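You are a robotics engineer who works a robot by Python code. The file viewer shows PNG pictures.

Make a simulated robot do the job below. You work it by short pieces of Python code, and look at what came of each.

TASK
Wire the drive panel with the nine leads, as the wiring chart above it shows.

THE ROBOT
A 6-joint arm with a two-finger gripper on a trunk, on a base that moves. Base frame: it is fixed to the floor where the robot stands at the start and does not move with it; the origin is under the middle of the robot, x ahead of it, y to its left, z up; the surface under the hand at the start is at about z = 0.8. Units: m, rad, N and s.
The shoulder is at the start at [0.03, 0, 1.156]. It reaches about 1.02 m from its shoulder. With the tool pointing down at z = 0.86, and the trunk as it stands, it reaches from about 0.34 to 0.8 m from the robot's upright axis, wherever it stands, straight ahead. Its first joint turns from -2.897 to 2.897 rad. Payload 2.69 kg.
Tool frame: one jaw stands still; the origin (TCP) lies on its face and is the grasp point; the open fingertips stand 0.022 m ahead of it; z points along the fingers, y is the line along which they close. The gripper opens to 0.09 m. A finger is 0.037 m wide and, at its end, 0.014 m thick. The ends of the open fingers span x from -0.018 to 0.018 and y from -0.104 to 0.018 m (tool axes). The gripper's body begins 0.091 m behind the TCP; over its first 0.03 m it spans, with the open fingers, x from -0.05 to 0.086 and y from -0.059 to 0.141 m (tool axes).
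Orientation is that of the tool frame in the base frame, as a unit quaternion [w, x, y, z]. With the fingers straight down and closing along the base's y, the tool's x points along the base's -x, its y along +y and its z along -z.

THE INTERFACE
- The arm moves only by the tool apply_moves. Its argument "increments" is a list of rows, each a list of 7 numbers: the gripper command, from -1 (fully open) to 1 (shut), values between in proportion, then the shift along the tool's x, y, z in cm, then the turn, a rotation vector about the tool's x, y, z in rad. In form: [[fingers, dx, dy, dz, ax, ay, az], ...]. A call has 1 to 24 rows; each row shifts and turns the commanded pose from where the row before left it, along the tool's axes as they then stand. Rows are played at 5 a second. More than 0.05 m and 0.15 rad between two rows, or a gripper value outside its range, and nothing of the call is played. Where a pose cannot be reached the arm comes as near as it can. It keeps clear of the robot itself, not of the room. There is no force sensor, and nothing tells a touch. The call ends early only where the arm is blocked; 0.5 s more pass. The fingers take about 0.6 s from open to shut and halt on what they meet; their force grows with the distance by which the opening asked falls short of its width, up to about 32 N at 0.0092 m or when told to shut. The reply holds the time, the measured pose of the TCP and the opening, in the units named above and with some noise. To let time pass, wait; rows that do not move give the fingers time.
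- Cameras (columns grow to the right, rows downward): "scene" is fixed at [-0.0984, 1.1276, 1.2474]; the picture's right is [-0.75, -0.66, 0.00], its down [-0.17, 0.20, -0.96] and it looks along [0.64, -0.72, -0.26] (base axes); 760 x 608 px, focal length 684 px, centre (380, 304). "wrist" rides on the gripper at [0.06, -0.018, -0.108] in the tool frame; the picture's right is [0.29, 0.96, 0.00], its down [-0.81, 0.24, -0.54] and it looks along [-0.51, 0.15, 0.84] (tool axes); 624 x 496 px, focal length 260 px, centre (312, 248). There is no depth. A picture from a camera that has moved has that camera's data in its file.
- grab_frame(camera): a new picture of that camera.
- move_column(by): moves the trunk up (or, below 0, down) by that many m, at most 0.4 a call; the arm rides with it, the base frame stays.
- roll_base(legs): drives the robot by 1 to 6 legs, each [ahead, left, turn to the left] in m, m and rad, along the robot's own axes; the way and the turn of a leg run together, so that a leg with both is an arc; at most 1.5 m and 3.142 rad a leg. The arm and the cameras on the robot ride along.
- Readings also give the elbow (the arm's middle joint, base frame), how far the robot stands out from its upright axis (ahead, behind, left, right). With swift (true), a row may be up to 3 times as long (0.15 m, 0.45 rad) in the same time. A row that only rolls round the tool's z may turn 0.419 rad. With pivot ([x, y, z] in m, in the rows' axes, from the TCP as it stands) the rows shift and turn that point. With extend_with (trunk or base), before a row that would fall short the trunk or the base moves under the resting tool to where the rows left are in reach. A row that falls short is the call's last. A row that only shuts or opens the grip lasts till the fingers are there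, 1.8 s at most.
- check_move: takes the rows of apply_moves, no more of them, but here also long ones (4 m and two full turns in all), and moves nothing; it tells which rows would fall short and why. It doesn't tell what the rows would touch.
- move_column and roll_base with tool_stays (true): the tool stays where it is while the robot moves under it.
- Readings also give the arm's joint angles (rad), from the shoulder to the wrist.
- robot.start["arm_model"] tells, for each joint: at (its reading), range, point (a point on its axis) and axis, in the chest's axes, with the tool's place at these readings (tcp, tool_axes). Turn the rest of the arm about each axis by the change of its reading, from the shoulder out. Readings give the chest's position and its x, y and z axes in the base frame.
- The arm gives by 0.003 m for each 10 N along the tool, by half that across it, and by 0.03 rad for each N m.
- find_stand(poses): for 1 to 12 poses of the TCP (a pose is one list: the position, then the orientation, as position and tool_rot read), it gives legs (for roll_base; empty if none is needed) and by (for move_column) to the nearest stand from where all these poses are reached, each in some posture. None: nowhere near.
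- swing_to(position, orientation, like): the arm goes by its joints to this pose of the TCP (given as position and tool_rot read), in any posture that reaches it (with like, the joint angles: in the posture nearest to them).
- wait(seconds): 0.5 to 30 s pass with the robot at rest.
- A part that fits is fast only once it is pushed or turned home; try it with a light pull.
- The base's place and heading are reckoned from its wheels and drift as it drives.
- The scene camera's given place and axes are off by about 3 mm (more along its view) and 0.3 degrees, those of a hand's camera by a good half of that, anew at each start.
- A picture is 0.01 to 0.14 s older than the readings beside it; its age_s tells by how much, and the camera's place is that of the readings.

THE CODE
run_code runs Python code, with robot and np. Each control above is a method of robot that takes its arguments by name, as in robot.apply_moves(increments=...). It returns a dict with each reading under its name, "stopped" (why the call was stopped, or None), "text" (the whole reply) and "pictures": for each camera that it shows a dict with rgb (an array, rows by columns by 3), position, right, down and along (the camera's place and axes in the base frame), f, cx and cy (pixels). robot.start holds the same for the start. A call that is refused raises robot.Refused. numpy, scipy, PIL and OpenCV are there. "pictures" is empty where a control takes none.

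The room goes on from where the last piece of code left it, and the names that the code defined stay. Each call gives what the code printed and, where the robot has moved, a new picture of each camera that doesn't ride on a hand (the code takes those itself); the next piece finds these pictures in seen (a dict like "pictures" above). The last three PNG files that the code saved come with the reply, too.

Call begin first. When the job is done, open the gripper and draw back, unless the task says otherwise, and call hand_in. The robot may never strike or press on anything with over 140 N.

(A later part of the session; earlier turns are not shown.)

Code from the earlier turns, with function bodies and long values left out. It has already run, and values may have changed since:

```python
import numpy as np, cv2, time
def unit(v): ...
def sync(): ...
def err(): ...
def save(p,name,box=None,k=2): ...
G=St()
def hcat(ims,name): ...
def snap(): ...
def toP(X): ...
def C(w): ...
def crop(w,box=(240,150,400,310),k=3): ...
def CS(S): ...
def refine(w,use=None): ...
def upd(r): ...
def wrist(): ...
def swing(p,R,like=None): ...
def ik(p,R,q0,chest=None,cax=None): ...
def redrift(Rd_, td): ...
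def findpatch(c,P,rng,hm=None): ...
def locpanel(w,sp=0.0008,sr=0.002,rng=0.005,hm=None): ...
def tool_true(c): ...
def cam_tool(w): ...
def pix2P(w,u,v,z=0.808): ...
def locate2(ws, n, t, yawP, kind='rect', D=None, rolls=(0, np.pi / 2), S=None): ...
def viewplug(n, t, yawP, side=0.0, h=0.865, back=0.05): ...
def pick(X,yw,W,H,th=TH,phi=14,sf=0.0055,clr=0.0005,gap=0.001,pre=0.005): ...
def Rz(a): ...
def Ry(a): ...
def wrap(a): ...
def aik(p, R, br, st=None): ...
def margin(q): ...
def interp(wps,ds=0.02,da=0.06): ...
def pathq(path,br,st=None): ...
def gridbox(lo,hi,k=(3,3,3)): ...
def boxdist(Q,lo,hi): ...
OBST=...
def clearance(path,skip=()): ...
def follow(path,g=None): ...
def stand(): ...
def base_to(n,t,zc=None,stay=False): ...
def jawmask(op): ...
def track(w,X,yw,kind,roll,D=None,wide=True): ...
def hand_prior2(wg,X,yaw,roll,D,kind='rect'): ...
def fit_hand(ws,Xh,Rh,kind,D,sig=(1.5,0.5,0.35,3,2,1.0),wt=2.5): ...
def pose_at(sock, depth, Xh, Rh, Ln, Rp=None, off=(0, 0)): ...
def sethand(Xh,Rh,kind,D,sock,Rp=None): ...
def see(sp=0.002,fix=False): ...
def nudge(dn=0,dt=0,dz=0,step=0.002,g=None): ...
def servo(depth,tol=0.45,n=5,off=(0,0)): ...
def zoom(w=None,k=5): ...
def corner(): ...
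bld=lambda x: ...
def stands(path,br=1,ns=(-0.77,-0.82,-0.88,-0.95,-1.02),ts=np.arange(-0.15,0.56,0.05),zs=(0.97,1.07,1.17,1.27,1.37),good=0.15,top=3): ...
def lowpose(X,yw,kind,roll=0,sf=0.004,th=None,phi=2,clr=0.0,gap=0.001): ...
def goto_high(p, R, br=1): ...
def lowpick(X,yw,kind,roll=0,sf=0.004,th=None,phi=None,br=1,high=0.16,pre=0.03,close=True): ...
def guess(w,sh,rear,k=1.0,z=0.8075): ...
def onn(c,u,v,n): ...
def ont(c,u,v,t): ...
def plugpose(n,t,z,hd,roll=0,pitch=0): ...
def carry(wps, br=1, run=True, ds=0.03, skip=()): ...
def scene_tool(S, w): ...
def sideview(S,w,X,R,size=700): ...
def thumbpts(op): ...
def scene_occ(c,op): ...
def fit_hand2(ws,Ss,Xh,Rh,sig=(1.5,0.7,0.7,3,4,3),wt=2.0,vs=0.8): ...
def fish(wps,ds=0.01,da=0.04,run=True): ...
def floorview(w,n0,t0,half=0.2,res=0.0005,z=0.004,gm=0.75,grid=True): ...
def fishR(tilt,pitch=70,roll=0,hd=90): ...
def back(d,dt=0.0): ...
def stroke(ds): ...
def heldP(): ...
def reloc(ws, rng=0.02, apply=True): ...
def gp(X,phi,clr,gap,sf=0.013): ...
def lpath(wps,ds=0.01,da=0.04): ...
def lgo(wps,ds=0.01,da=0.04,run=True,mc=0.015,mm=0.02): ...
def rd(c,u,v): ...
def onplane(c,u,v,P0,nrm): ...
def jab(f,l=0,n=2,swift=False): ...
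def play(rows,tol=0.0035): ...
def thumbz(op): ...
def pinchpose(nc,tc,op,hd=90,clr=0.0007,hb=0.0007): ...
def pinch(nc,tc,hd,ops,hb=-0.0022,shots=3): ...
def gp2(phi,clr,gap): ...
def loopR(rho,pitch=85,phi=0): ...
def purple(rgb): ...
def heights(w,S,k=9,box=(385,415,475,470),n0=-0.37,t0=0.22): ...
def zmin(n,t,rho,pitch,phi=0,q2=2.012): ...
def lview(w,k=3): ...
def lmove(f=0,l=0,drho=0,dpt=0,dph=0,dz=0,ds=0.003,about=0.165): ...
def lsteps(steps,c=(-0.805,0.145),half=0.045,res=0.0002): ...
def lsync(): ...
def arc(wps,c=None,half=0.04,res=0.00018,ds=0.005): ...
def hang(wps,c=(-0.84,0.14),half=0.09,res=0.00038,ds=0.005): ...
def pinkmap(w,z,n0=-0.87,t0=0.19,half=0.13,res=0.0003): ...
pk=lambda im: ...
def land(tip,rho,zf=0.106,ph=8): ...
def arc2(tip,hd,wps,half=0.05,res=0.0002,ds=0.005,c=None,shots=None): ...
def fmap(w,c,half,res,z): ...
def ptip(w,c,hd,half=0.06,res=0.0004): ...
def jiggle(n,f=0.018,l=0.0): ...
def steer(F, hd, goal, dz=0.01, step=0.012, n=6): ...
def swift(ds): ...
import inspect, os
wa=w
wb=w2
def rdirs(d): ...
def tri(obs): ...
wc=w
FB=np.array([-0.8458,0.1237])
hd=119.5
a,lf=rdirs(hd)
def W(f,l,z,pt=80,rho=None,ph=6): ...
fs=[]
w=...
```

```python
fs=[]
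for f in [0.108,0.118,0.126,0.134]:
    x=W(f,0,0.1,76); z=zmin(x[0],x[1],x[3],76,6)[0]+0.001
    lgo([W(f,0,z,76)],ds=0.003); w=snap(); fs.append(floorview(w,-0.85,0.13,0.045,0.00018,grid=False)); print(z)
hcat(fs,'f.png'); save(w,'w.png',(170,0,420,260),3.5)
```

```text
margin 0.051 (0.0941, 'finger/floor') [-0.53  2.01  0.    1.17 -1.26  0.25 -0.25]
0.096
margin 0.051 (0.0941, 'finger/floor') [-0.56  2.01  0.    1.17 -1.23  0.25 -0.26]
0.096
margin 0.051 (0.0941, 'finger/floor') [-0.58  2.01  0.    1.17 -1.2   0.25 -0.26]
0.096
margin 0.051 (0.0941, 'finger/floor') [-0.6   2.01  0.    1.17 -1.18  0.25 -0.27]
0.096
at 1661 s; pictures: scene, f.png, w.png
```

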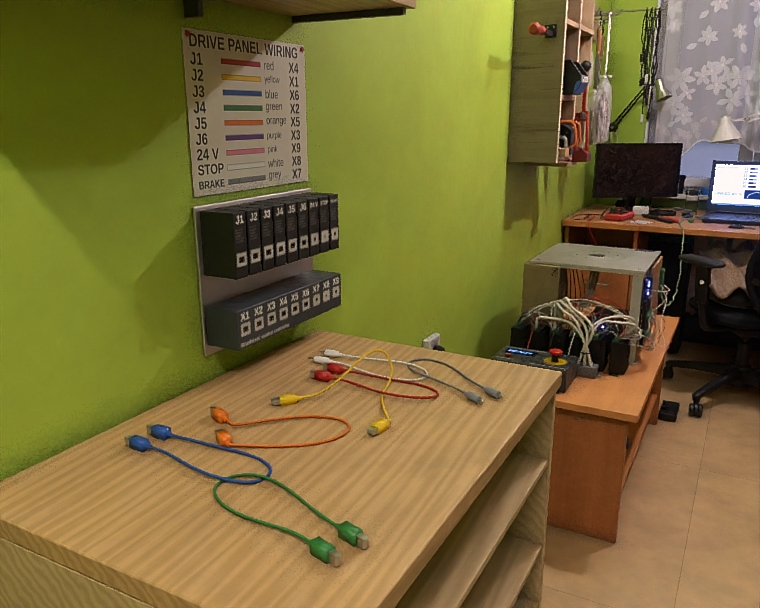

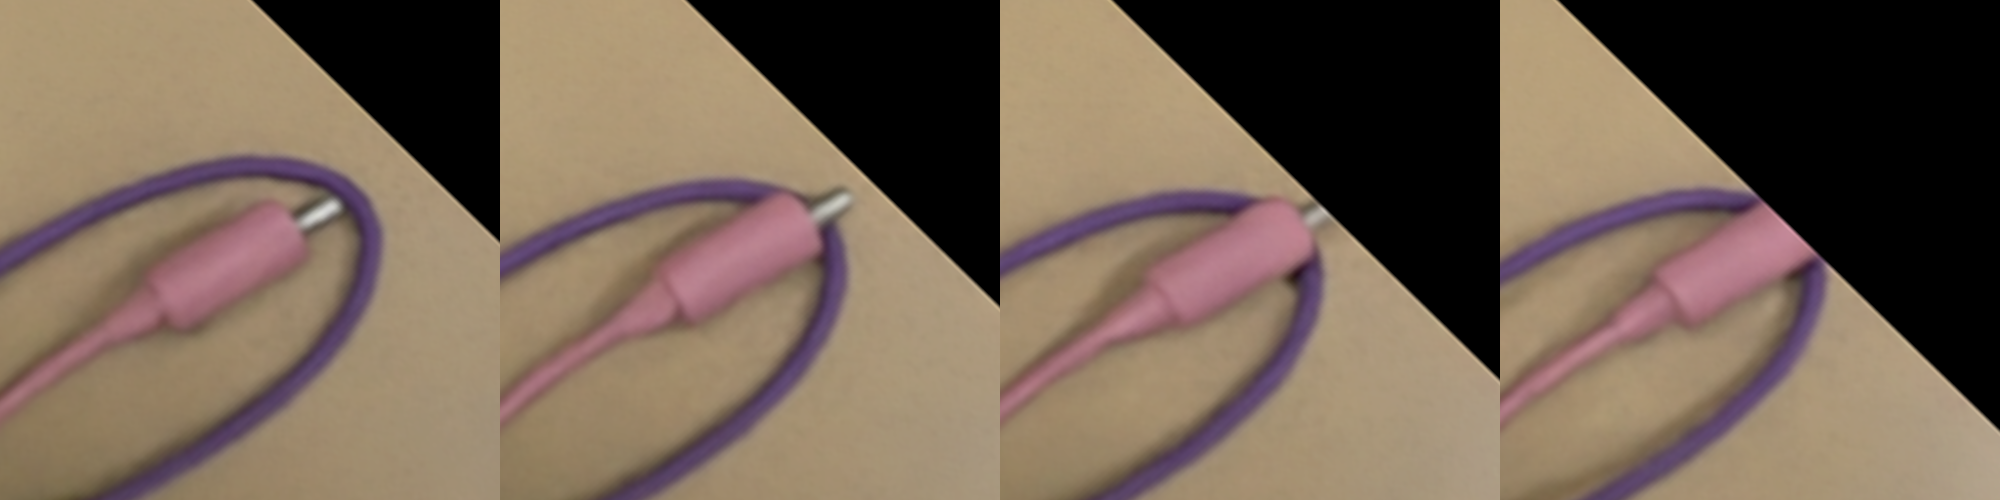

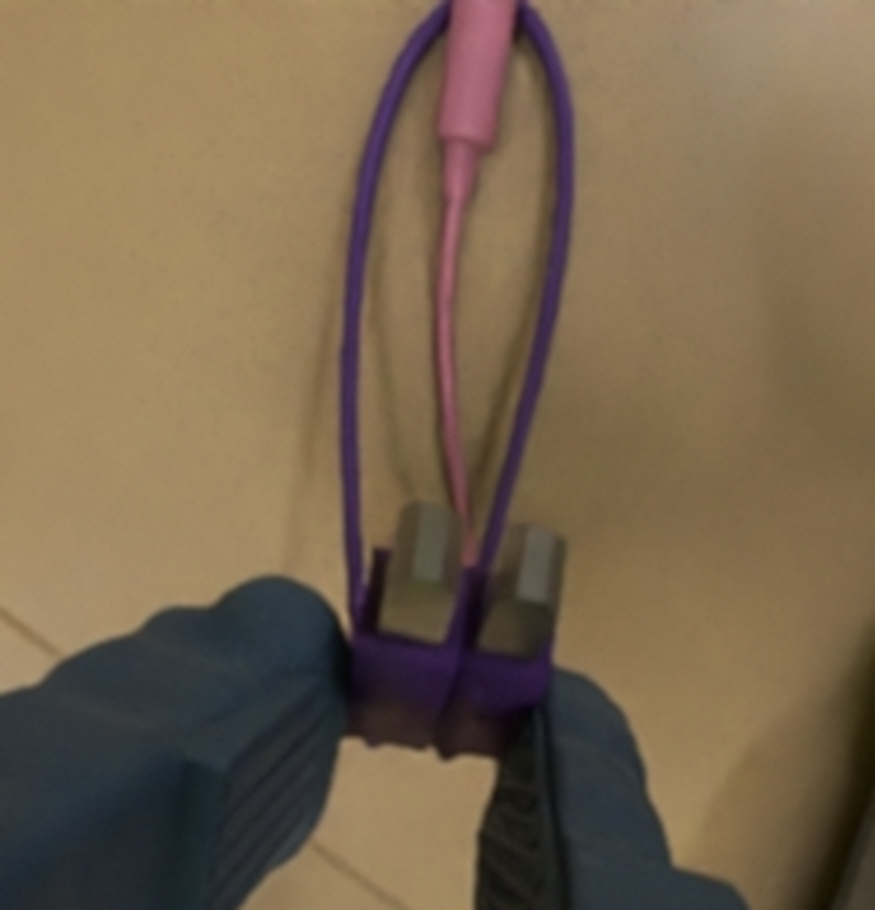

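```python
fs=[]
for f,pt in [(0.132,85),(0.142,86),(0.150,86),(0.158,86)]:
    x=W(f,0,0.1,pt); z,q=zmin(x[0],x[1],x[3],pt,6); z+=0.001
    lgo([W(f,0,z,pt)],ds=0.003); w=snap(); fs.append(floorview(w,-0.85,0.13,0.045,0.00018,grid=False)); print(z)
hcat(fs,'f.png'); save(w,'w.png',(170,0,420,260),3.5)
```

```text
margin 0.003 (0.0904, 'finger/floor') [-0.49  2.01  0.    1.18 -0.96  0.1  -0.59]
Traceback (most recent call last):
  File "code196", line 4, in <module>
    lgo([W(f,0,z,pt)],ds=0.003); w=snap(); fs.append(floorview(w,-0.85,0.13,0.045,0.00018,grid=False)); print(z)
    ~~~^^^^^^^^^^^^^^^^^^^^^^^^
  File "code113", line 9, in lgo
    if m<mm or cl[0]<mc: raise RuntimeError('path not safe')
                         ^^^^^^^^^^^^^^^^^^^^^^^^^^^^^^^^^^^
RuntimeError: path not safe
at 1661 s; pictures: none, as the robot has not moved
```

```python
for pt in [82,86,92]:
  for ph in [6,10,14,18]:
    x=W(0.14,0,0.1,pt); print(pt,ph,zmin(x[0],x[1],x[3],pt,ph))
```

```text
82 6 (0.09, array([-0.54,  2.01,  0.  ,  1.17, -1.08,  0.15, -0.41]))
82 10 (0.093, array([-0.54,  2.01,  0.  ,  1.13, -0.6 ,  0.23, -0.91]))
82 14 (0.098, array([-0.54,  2.01,  0.  ,  1.08, -0.39,  0.33, -1.13]))
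82 18 (0.106, array([-0.53,  2.01,  0.  ,  1.03, -0.28,  0.44, -1.25]))
86 6 (0.088, array([-0.49,  2.01,  0.  ,  1.18, -0.84,  0.09, -0.7 ]))
86 10 (0.091, array([-0.49,  2.01,  0.  ,  1.13, -0.35,  0.19, -1.2 ]))
86 14 (0.096, array([-0.49,  2.01,  0.  ,  1.08, -0.21,  0.3 , -1.34]))
86 18 (0.104, array([-0.49,  2.01,  0.  ,  1.03, -0.15,  0.42, -1.41]))
92 6 (0.087, array([-0.42,  2.01,  0.  ,  1.18,  0.48,  0.07, -2.09]))
92 10 (0.09, array([-0.42,  2.01,  0.  ,  1.13,  0.16,  0.18, -1.77]))
92 14 (0.095, array([-0.42,  2.01,  0.  ,  1.08,  0.09,  0.3 , -1.69]))
92 18 (0.103, array([-0.43,  2.01,  0.  ,  1.03,  0.06,  0.41, -1.66]))
at 1661 s; pictures: none, as the robot has not moved
```

```python
fs=[]
def lowW(f,l=0,pt=90,ph=10,dz=0.001,rho=None):
    x=W(f,l,0.1,pt,rho,ph); z,q=zmin(x[0],x[1],x[3],pt,ph); return W(f,l,z+dz,pt,rho,ph)
lgo([lowW(0.132,0,80,10)],ds=0.003,da=0.02)
for f,pt in [(0.132,90),(0.142,90),(0.150,90),(0.158,90)]:
    lgo([lowW(f,0,pt)],ds=0.003,da=0.025); w=snap(); fs.append(floorview(w,-0.85,0.13,0.045,0.00018,grid=False))
hcat(fs,'f.png'); save(w,'w.png',(170,0,420,260),3.5)
```

```text
margin 0.051 (0.0941, 'finger/floor') [-0.54  2.01  0.    1.13 -0.71  0.25 -0.8 ]
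margin 0.051 (0.0951, 'finger/floor') [-0.43  2.01  0.    1.13 -0.03  0.18 -1.57]
margin 0.052 (0.0951, 'finger/floor') [-0.45  2.01  0.    1.13 -0.01  0.17 -1.57]
margin 0.052 (0.0951, 'finger/floor') [-0.47  2.01  0.    1.13  0.01  0.17 -1.57]
margin 0.053 (0.0951, 'finger/floor') [-0.49  2.01  0.    1.14  0.03  0.17 -1.57]
at 1673 s; pictures: scene, f.png, w.png
```

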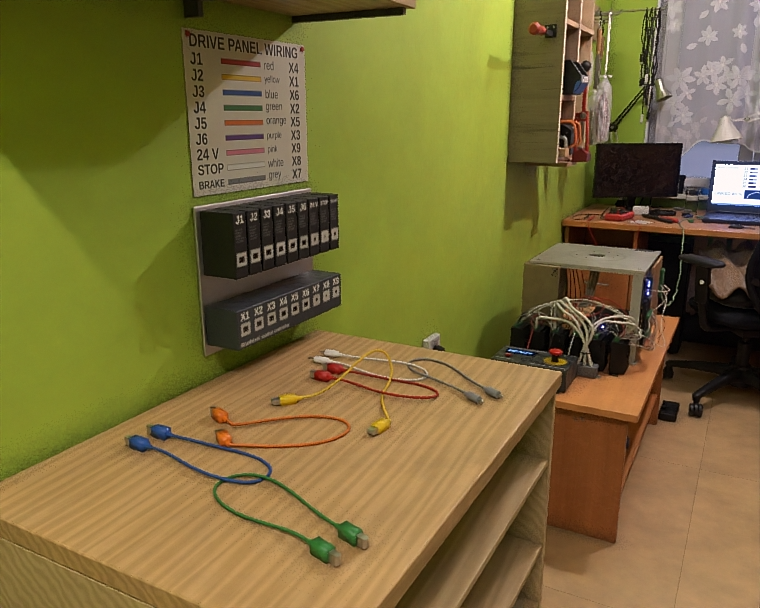

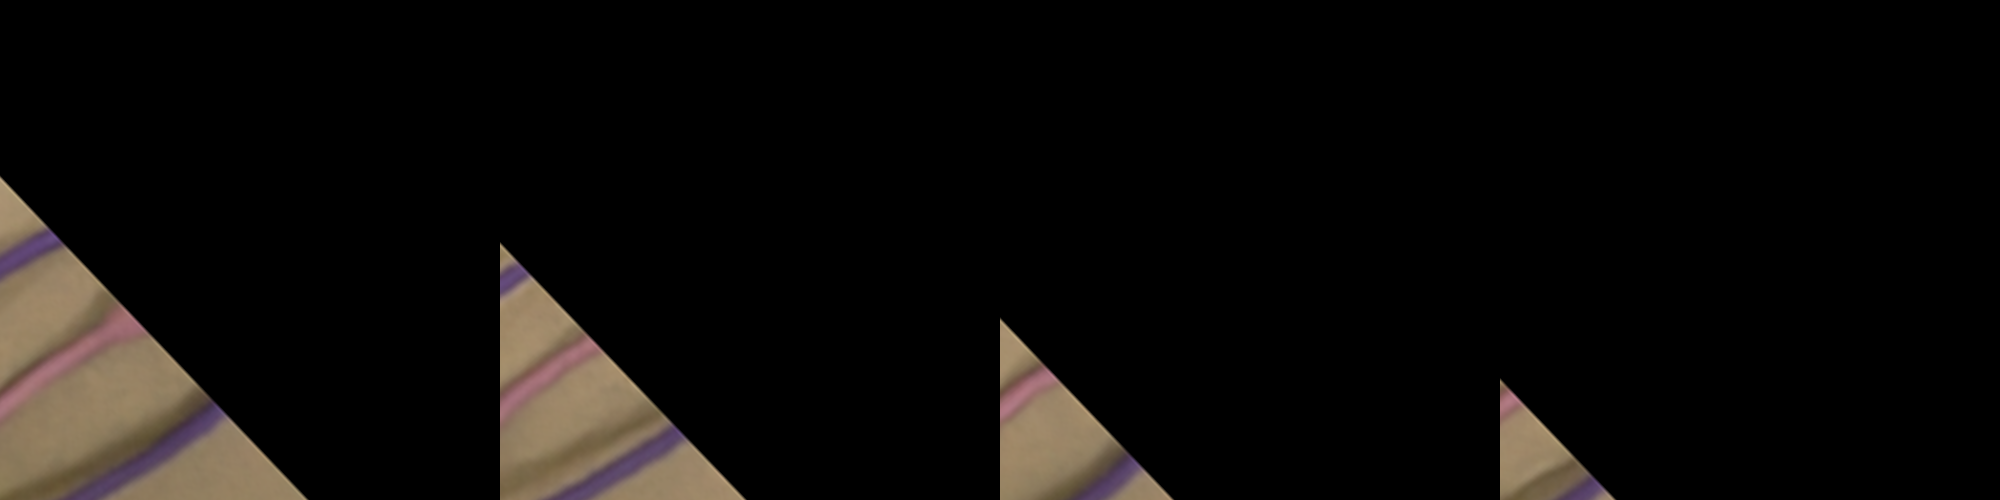

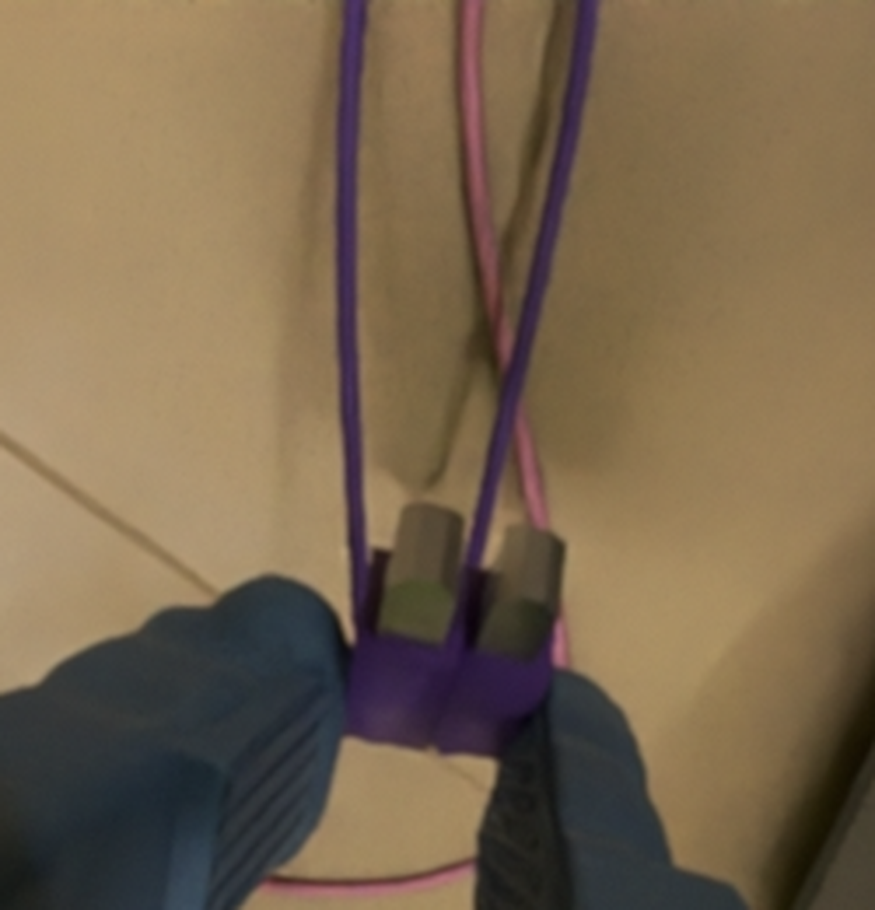

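```python
lgo([lowW(0.155,0,80,10),lowW(0.152,0,70,6),lowW(0.150,0,64,5)],ds=0.003,da=0.025); print(heldP())
w=snap(); floorview(w,-0.85,0.13,0.06,0.00015).save('f.png'); save(w,'w.png',(170,0,420,260),3.5)
```

```text
margin 0.052 (0.0951, 'finger/floor') [-0.77  2.01  0.    1.15 -1.12  0.45 -0.16]
[-0.9197  0.2543  0.116 ]
at 1680 s; pictures: scene, f.png, w.png
```

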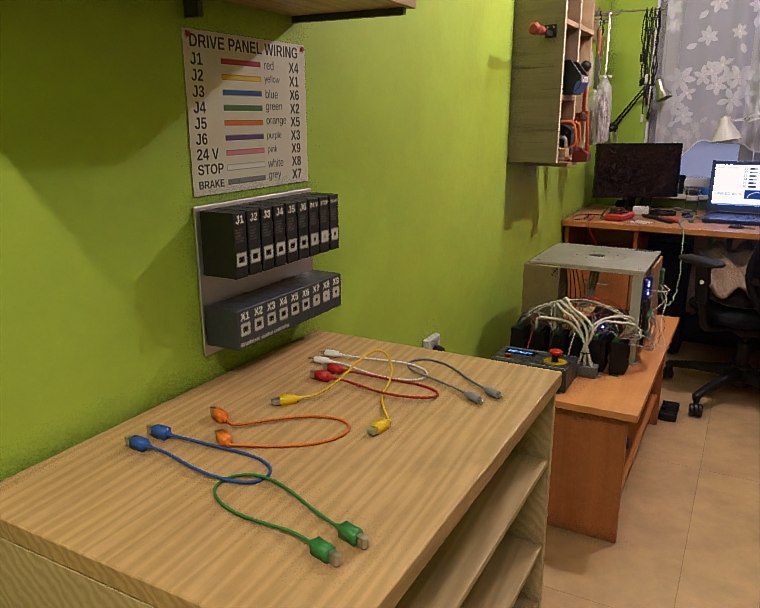

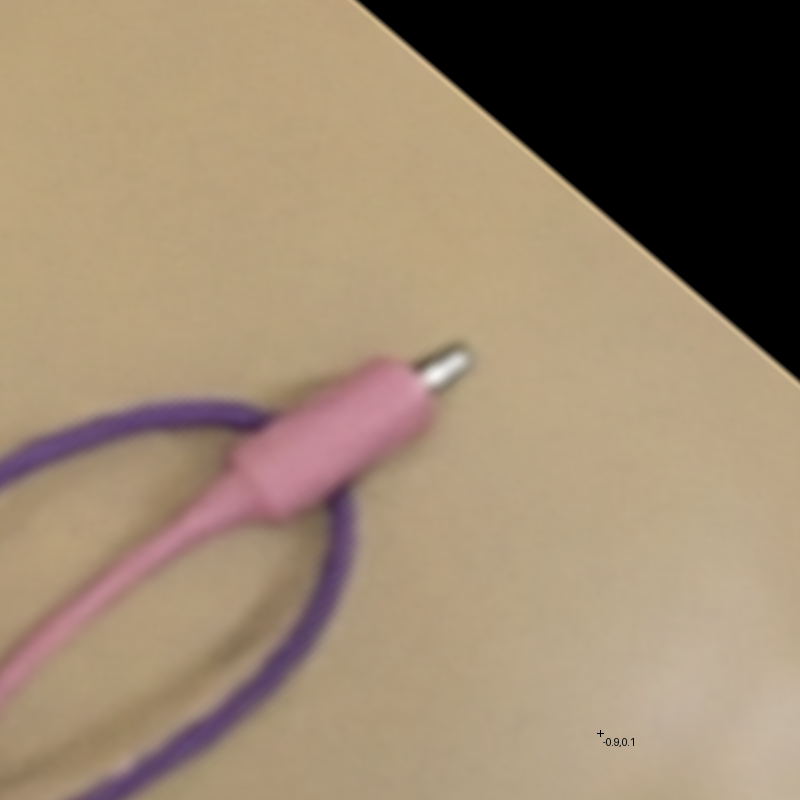

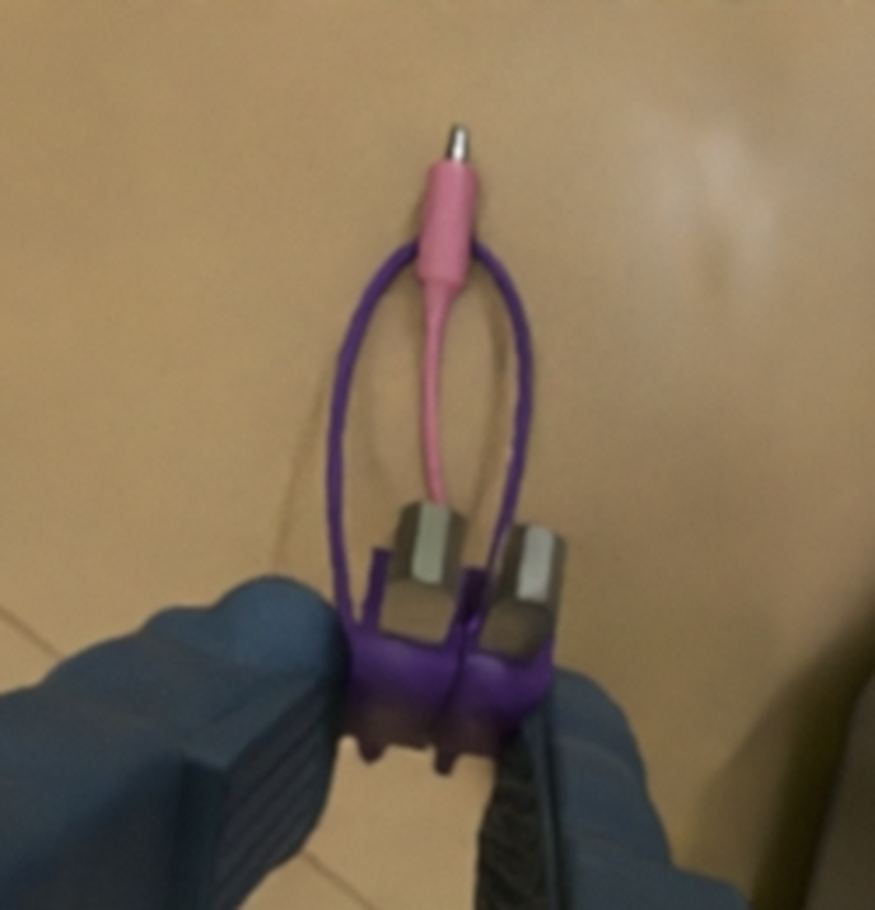

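```python
fs=[]
for f,l in [(0.165,0.001),(0.18,0.003),(0.195,0.005),(0.21,0.008)]:
    lgo([lowW(f,l,68,5,rho=118)],ds=0.003,da=0.025); w=snap(); fs.append(floorview(w,-0.865,0.155,0.06,0.00024,grid=False))
print(heldP()); hcat(fs,'f.png'); save(w,'w.png',(170,0,420,260),3.5)
```

```text
margin 0.050 (0.1041, 'finger/floor') [-0.77  2.01  0.    1.17 -1.17  0.38 -0.14]
margin 0.052 (0.1041, 'finger/floor') [-0.81  2.01  0.    1.16 -1.12  0.38 -0.15]
margin 0.052 (0.1041, 'finger/floor') [-0.85  2.01  0.    1.16 -1.07  0.38 -0.17]
margin 0.051 (0.1041, 'finger/floor') [-0.89  2.01  0.    1.15 -1.01  0.38 -0.19]
[-0.9562  0.3025  0.109 ]
at 1691 s; pictures: scene, f.png, w.png
```

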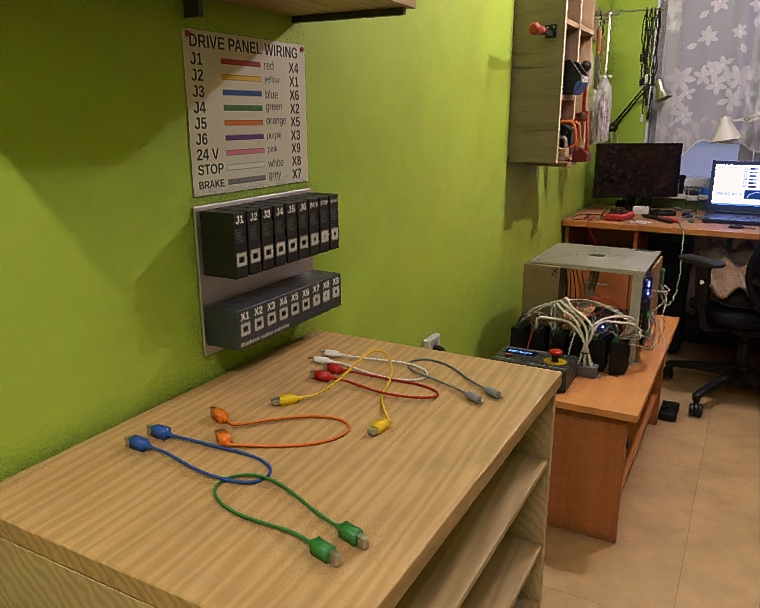

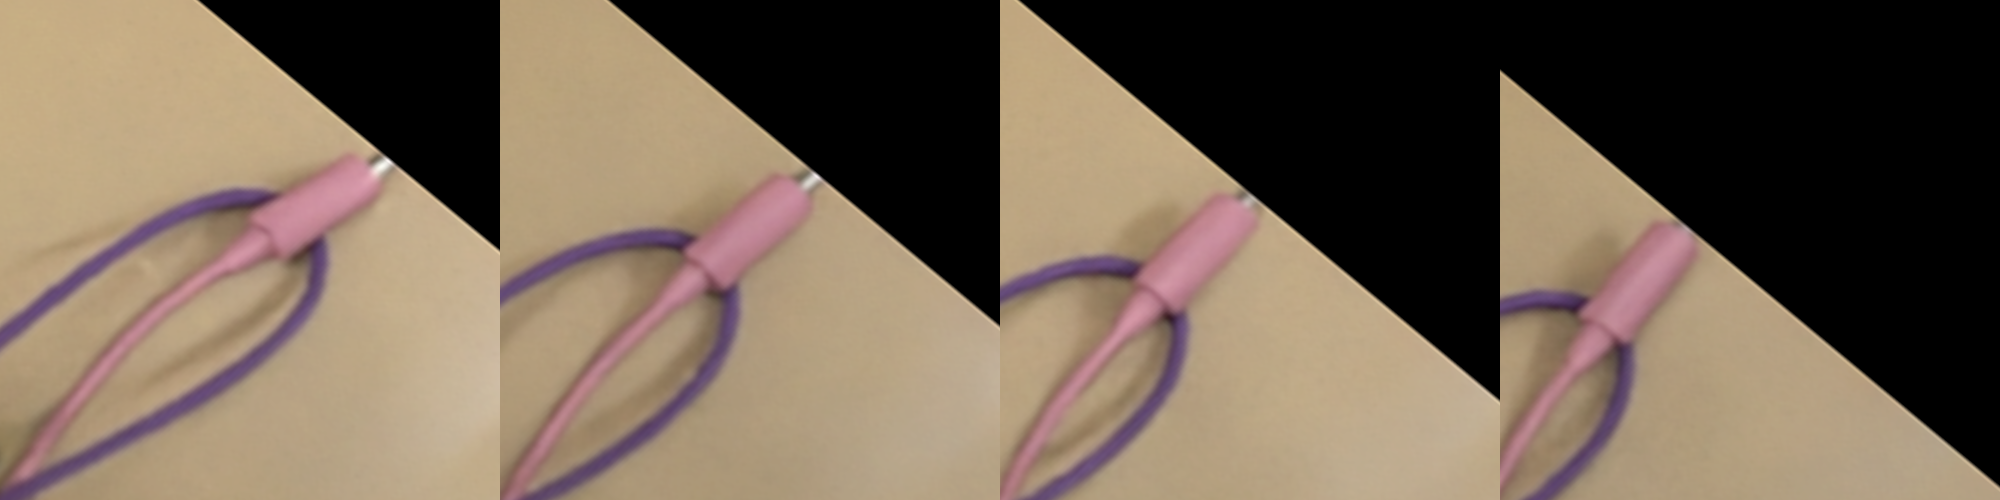

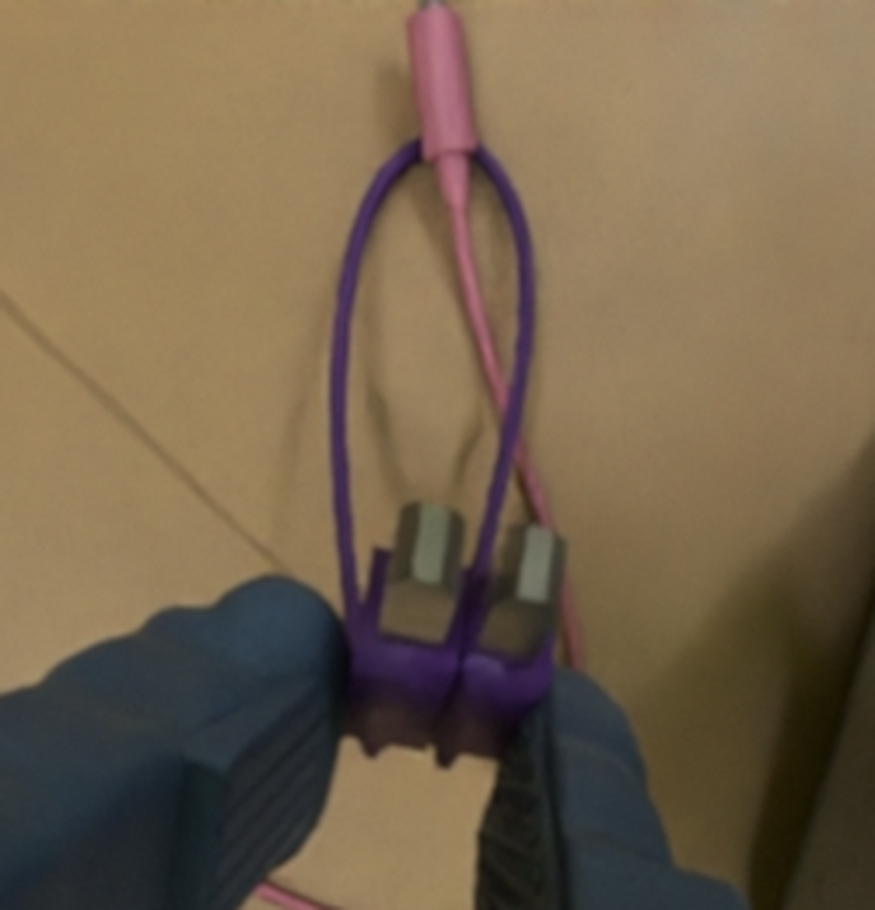

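```python
import glob,re
src=''.join(open(f).read() for f in sorted(glob.glob('lib*.py')))
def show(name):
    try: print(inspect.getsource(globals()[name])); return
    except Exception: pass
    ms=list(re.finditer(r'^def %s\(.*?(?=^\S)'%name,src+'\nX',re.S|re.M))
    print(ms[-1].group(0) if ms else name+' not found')
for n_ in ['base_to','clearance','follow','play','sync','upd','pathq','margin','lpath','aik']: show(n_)
print(OBST)
```

```text
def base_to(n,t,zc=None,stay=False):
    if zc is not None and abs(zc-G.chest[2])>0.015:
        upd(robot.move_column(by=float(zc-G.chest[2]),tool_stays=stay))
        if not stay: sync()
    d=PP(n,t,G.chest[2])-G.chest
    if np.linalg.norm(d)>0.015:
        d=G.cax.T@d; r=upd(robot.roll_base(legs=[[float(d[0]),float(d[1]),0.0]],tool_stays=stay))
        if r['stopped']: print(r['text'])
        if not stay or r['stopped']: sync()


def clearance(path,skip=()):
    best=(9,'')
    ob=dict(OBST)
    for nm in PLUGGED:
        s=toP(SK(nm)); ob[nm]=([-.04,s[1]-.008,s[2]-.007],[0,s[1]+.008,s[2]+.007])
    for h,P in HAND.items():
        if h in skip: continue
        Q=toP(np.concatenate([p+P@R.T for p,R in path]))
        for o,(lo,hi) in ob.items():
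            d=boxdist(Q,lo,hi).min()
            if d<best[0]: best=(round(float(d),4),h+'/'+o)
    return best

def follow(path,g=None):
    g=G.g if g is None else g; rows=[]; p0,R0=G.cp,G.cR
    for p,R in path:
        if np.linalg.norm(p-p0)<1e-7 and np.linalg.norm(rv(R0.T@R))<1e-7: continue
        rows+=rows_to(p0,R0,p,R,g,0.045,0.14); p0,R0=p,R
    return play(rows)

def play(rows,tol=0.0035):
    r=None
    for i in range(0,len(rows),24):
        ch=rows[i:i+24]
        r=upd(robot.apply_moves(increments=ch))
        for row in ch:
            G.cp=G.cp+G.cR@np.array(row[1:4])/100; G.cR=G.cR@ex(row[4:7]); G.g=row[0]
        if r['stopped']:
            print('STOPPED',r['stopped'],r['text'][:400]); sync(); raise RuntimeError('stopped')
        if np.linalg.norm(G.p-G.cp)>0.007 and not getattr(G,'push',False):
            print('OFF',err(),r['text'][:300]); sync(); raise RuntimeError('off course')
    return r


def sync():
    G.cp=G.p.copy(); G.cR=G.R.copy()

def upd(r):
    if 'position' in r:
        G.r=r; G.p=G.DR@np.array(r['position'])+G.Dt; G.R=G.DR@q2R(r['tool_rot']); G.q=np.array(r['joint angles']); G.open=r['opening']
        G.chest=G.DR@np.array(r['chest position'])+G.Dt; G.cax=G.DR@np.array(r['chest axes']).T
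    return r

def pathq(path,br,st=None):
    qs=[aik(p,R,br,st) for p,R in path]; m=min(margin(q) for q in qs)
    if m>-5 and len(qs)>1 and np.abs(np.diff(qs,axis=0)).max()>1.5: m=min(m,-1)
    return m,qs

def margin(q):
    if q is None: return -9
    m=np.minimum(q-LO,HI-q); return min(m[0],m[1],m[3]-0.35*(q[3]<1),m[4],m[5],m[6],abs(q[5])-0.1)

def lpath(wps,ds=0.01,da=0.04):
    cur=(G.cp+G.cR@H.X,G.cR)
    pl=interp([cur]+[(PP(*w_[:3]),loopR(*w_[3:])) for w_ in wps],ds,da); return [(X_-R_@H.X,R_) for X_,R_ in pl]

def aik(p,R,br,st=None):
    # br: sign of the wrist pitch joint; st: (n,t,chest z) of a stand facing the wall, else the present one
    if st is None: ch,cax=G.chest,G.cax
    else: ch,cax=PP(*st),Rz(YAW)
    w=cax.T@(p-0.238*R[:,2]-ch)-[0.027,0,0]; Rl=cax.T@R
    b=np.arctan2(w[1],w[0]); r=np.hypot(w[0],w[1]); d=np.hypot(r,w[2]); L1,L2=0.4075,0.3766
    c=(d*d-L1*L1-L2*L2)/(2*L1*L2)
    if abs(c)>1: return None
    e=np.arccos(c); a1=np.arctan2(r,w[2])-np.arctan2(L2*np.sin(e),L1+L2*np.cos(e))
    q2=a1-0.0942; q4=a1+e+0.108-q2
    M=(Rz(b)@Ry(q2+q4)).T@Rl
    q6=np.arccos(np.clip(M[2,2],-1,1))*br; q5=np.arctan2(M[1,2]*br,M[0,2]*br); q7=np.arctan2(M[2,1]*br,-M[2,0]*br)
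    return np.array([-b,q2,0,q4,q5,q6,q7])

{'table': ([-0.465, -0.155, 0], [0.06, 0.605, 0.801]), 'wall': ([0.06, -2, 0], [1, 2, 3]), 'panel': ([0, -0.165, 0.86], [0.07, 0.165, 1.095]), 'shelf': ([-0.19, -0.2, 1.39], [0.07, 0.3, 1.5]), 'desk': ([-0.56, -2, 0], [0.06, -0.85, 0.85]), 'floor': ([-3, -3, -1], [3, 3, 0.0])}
at 1691 s; pictures: none, as the robot has not moved
```

```python
hp=heldP(); a,lf=rdirs(122)
r=hp[:2]-0.018*a
lgo([(r[0],r[1],0.116,120,72,6)],ds=0.004,da=0.025)
for st in [(-1.335,0.2,0.9334)]:
    print(aik(G.cp,G.cR,1,st).round(2))
base_to(-1.335,0.2,None,True); print(err(),toP(G.chest),G.q.round(2)); sync(); print(heldP())
w=snap(); floorview(w,-0.92,0.23,0.12,0.0003).save('f.png'); save(w,'w.png',(120,0,520,400),2.3)
```

```text
margin 0.051 (0.1041, 'finger/floor') [-0.8   1.97  0.    1.23 -1.17  0.3  -0.15]
[-0.47  1.97  0.    1.25 -1.54  0.32 -0.09]
meas-cmd mm [-2.4 -2.5  1.3] mrad [-12.6  -1.8  -1.2] [-1.334   0.1989  0.9328] [-0.49  1.96  0.    1.26 -1.54  0.33 -0.08]
[-0.9496  0.2851  0.1173]
at 1699 s; pictures: scene, f.png, w.png
```

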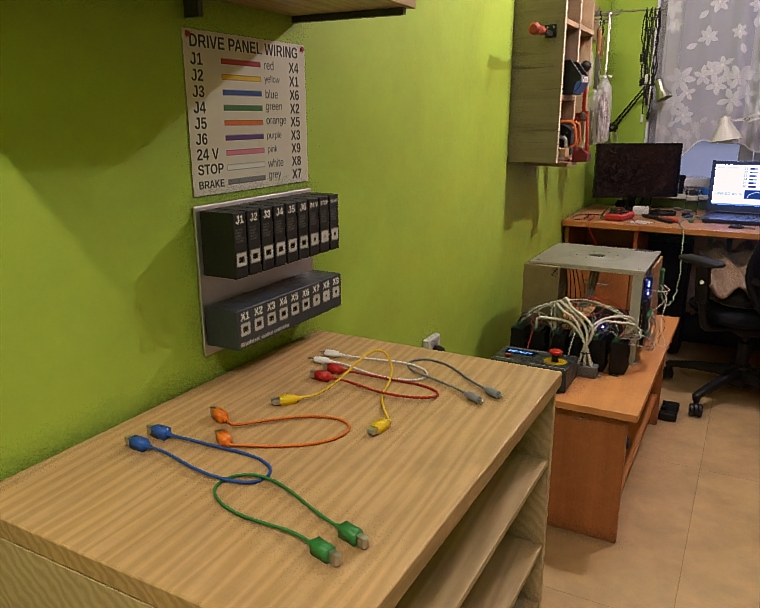

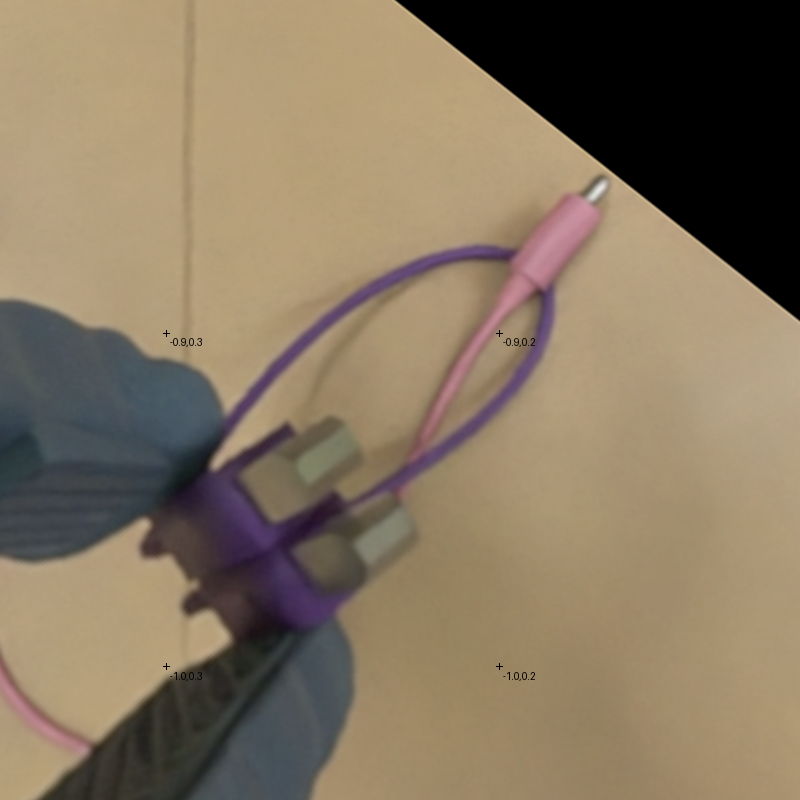

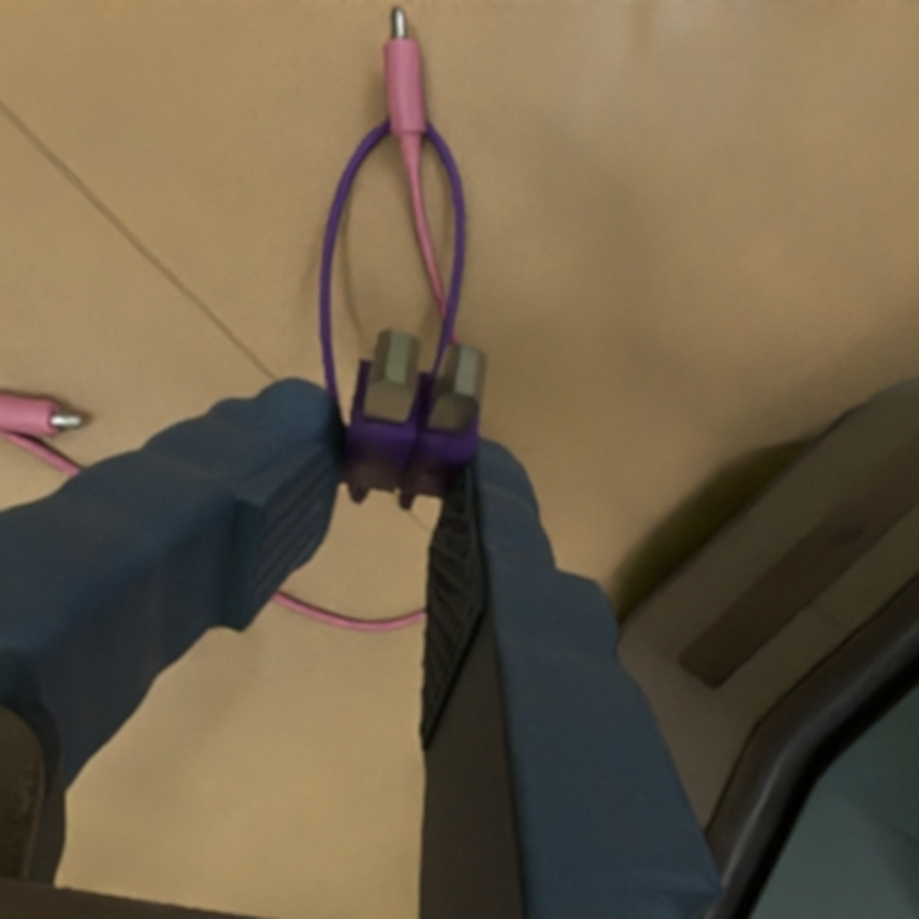

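```python
FB=np.array([-0.88,0.189]); hd=152; a,lf=rdirs(hd); fs=[]
for f in [0.118,0.135,0.15,0.165]:
    lgo([lowW(f,0,74,5,rho=132)],ds=0.004,da=0.03); w=snap(); fs.append(floorview(w,-0.895,0.2,0.06,0.00024,grid=False))
print(heldP()); hcat(fs,'f.png'); save(w,'w.png',(120,0,520,400),2.3)
```

```text
margin 0.052 (0.0982, 'finger/floor') [-0.39  2.01  0.    1.37 -2.29  0.39  0.37]
margin 0.050 (0.0982, 'finger/floor') [-0.43  2.01  0.    1.4  -2.31  0.4   0.45]
margin 0.050 (0.0992, 'finger/floor') [-0.47  2.01  0.    1.43 -2.33  0.41  0.51]
margin 0.051 (0.1012, 'finger/floor') [-0.52  2.01  0.    1.45 -2.35  0.42  0.58]
[-1.0257  0.2665  0.106 ]
at 1711 s; pictures: scene, f.png, w.png
```

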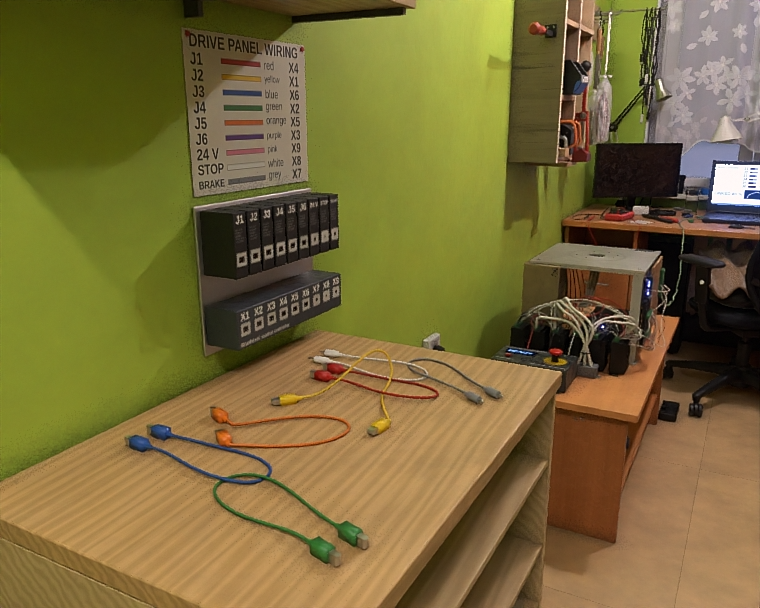

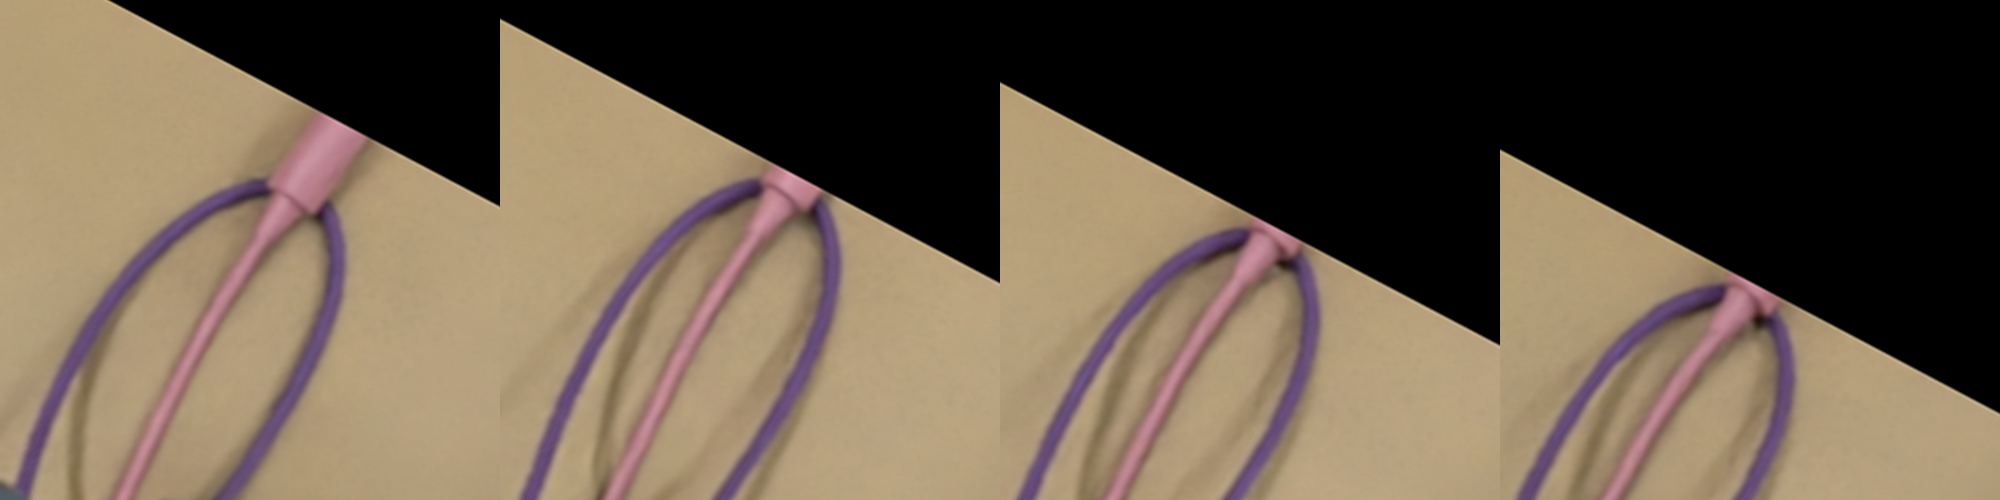

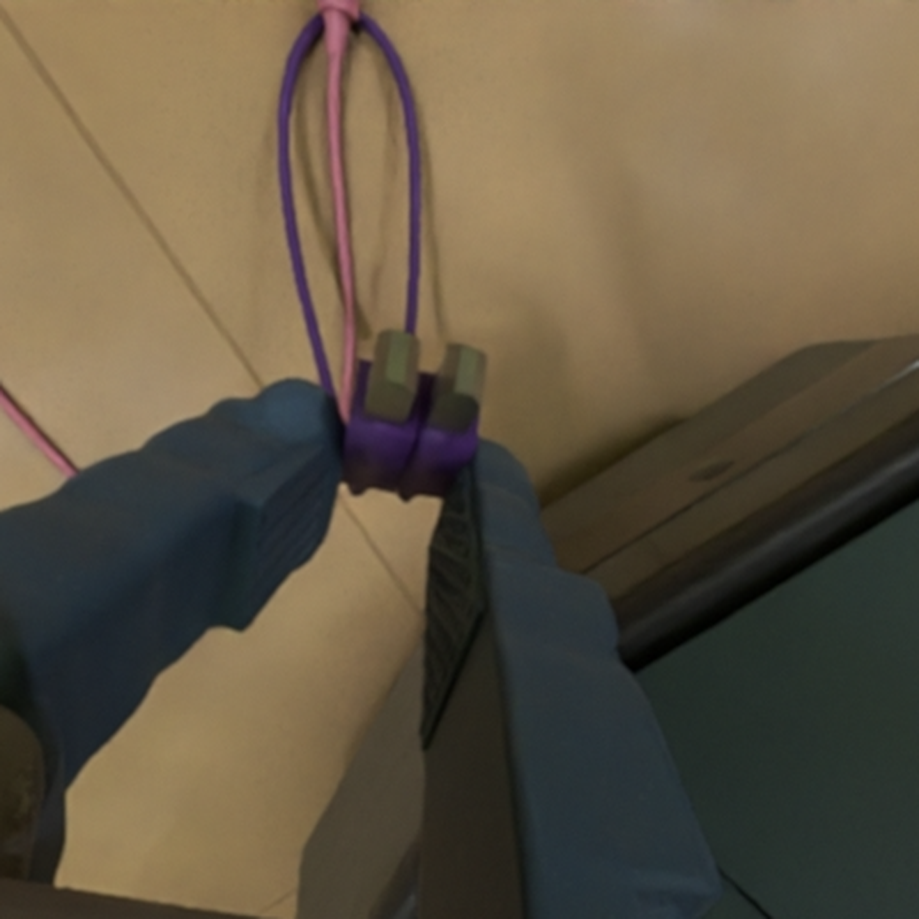

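```python
lgo([W(0.138,0,0.118,74,132,5)],ds=0.004)
for st in [(-1.32,0.06,0.9334),(-1.22,-0.06,0.9334)]:
    print(aik(G.cp,G.cR,1,st).round(2))
base_to(-1.32,0.06,None,True); print(err(),toP(G.chest),G.q.round(2))
base_to(-1.22,-0.06,None,True); print(err(),toP(G.chest),G.q.round(2)); sync(); print(heldP())
w=snap(); floorview(w,-0.96,0.26,0.12,0.0003).save('f.png'); save(w,'w.png',(120,0,520,400),2.3)
```

```text
margin 0.052 (0.1032, 'finger/floor') [-0.44  1.97  0.    1.47 -2.35  0.42  0.5 ]
[-0.8   1.96  0.    1.31 -1.62  0.27  0.12]
[-1.2   1.96  0.    1.17 -0.79  0.3  -0.33]
meas-cmd mm [ 1.1  2.2 -0.2] mrad [ 1.   1.1 -7.9] [-1.3211  0.0627  0.9334] [-0.82  1.95  0.    1.31 -1.63  0.27  0.13]
meas-cmd mm [ 1.2  0.2 -1.5] mrad [ 2.3 -1.3 -7.5] [-1.2217 -0.0606  0.9329] [-1.22  1.96  0.    1.17 -0.78  0.3  -0.33]
[-1.0006  0.2536  0.1165]
at 1723 s; pictures: scene, f.png, w.png
```

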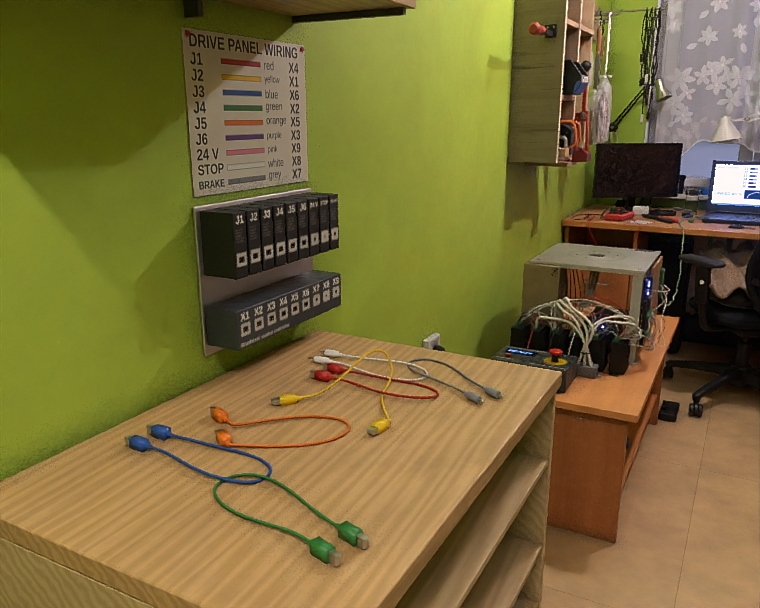

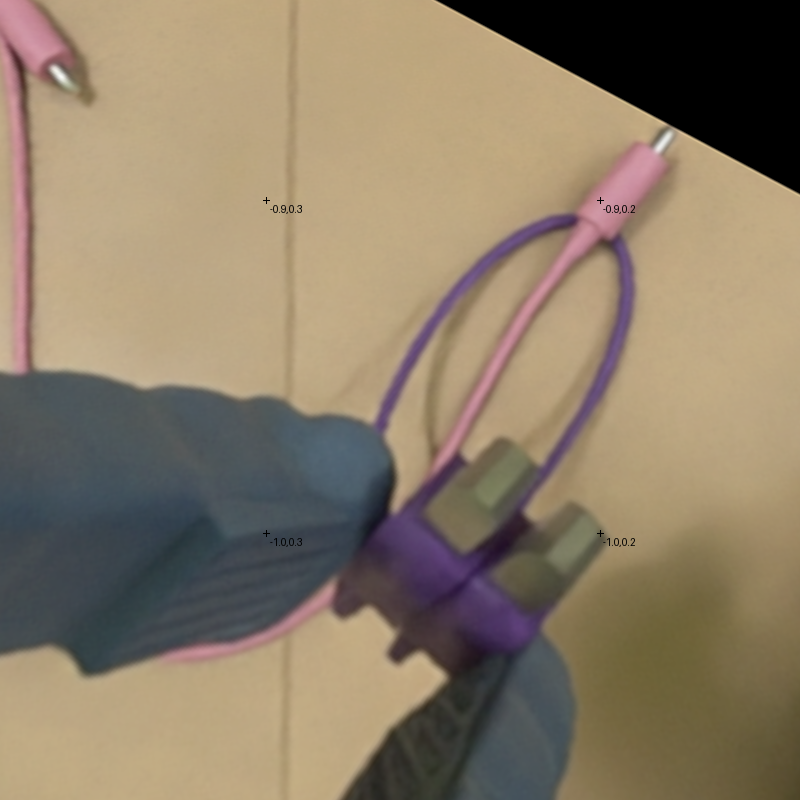

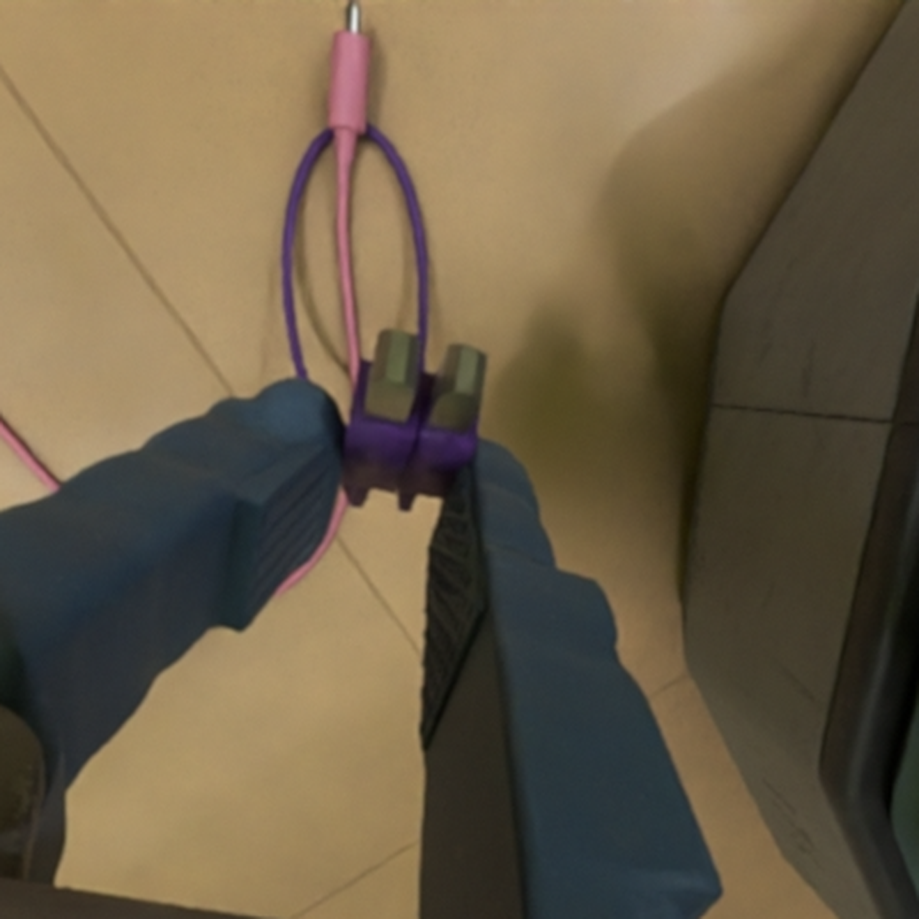

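```python
FB=np.array([-0.905,0.2005]); hd=151; a,lf=rdirs(hd); fs=[]
for f in [0.08,0.15,0.2,0.25]: print(f,lowW(f,0,72,6,rho=142)[2])
def tug(f0,f1,pt=72,rho=142,n=1):
    z=max(lowW(f0,0,pt,6,rho=rho)[2],lowW(f1,0,pt,6,rho=rho)[2])+0.002
    lgo([W(f0,0,z,pt,rho,6)],ds=0.005,da=0.03)
    d=a*(f1-f0)/n; swift([(d[0],d[1],0)]*n)
tug(0.08,0.152)
w=snap(); fs.append(floorview(w,-0.92,0.21,0.06,0.00024,grid=False))
lgo([lowW(0.13,0,70,6,rho=142)],ds=0.005); w=snap(); fs.append(floorview(w,-0.92,0.21,0.06,0.00024,grid=False))
hcat(fs,'f.png'); save(w,'w.png',(120,0,520,400),2.3)
```

```text
0.08 0.104
0.15 0.105
0.2 0.108
0.25 0.113
margin 0.065 (0.1047, 'finger/floor') [-1.17  1.99  0.    1.13 -0.99  0.34 -0.35]
margin 0.051 (0.104, 'finger/floor') [-1.31  2.01  0.    1.09 -0.82  0.39 -0.39]
at 1732 s; pictures: scene, f.png, w.png
```

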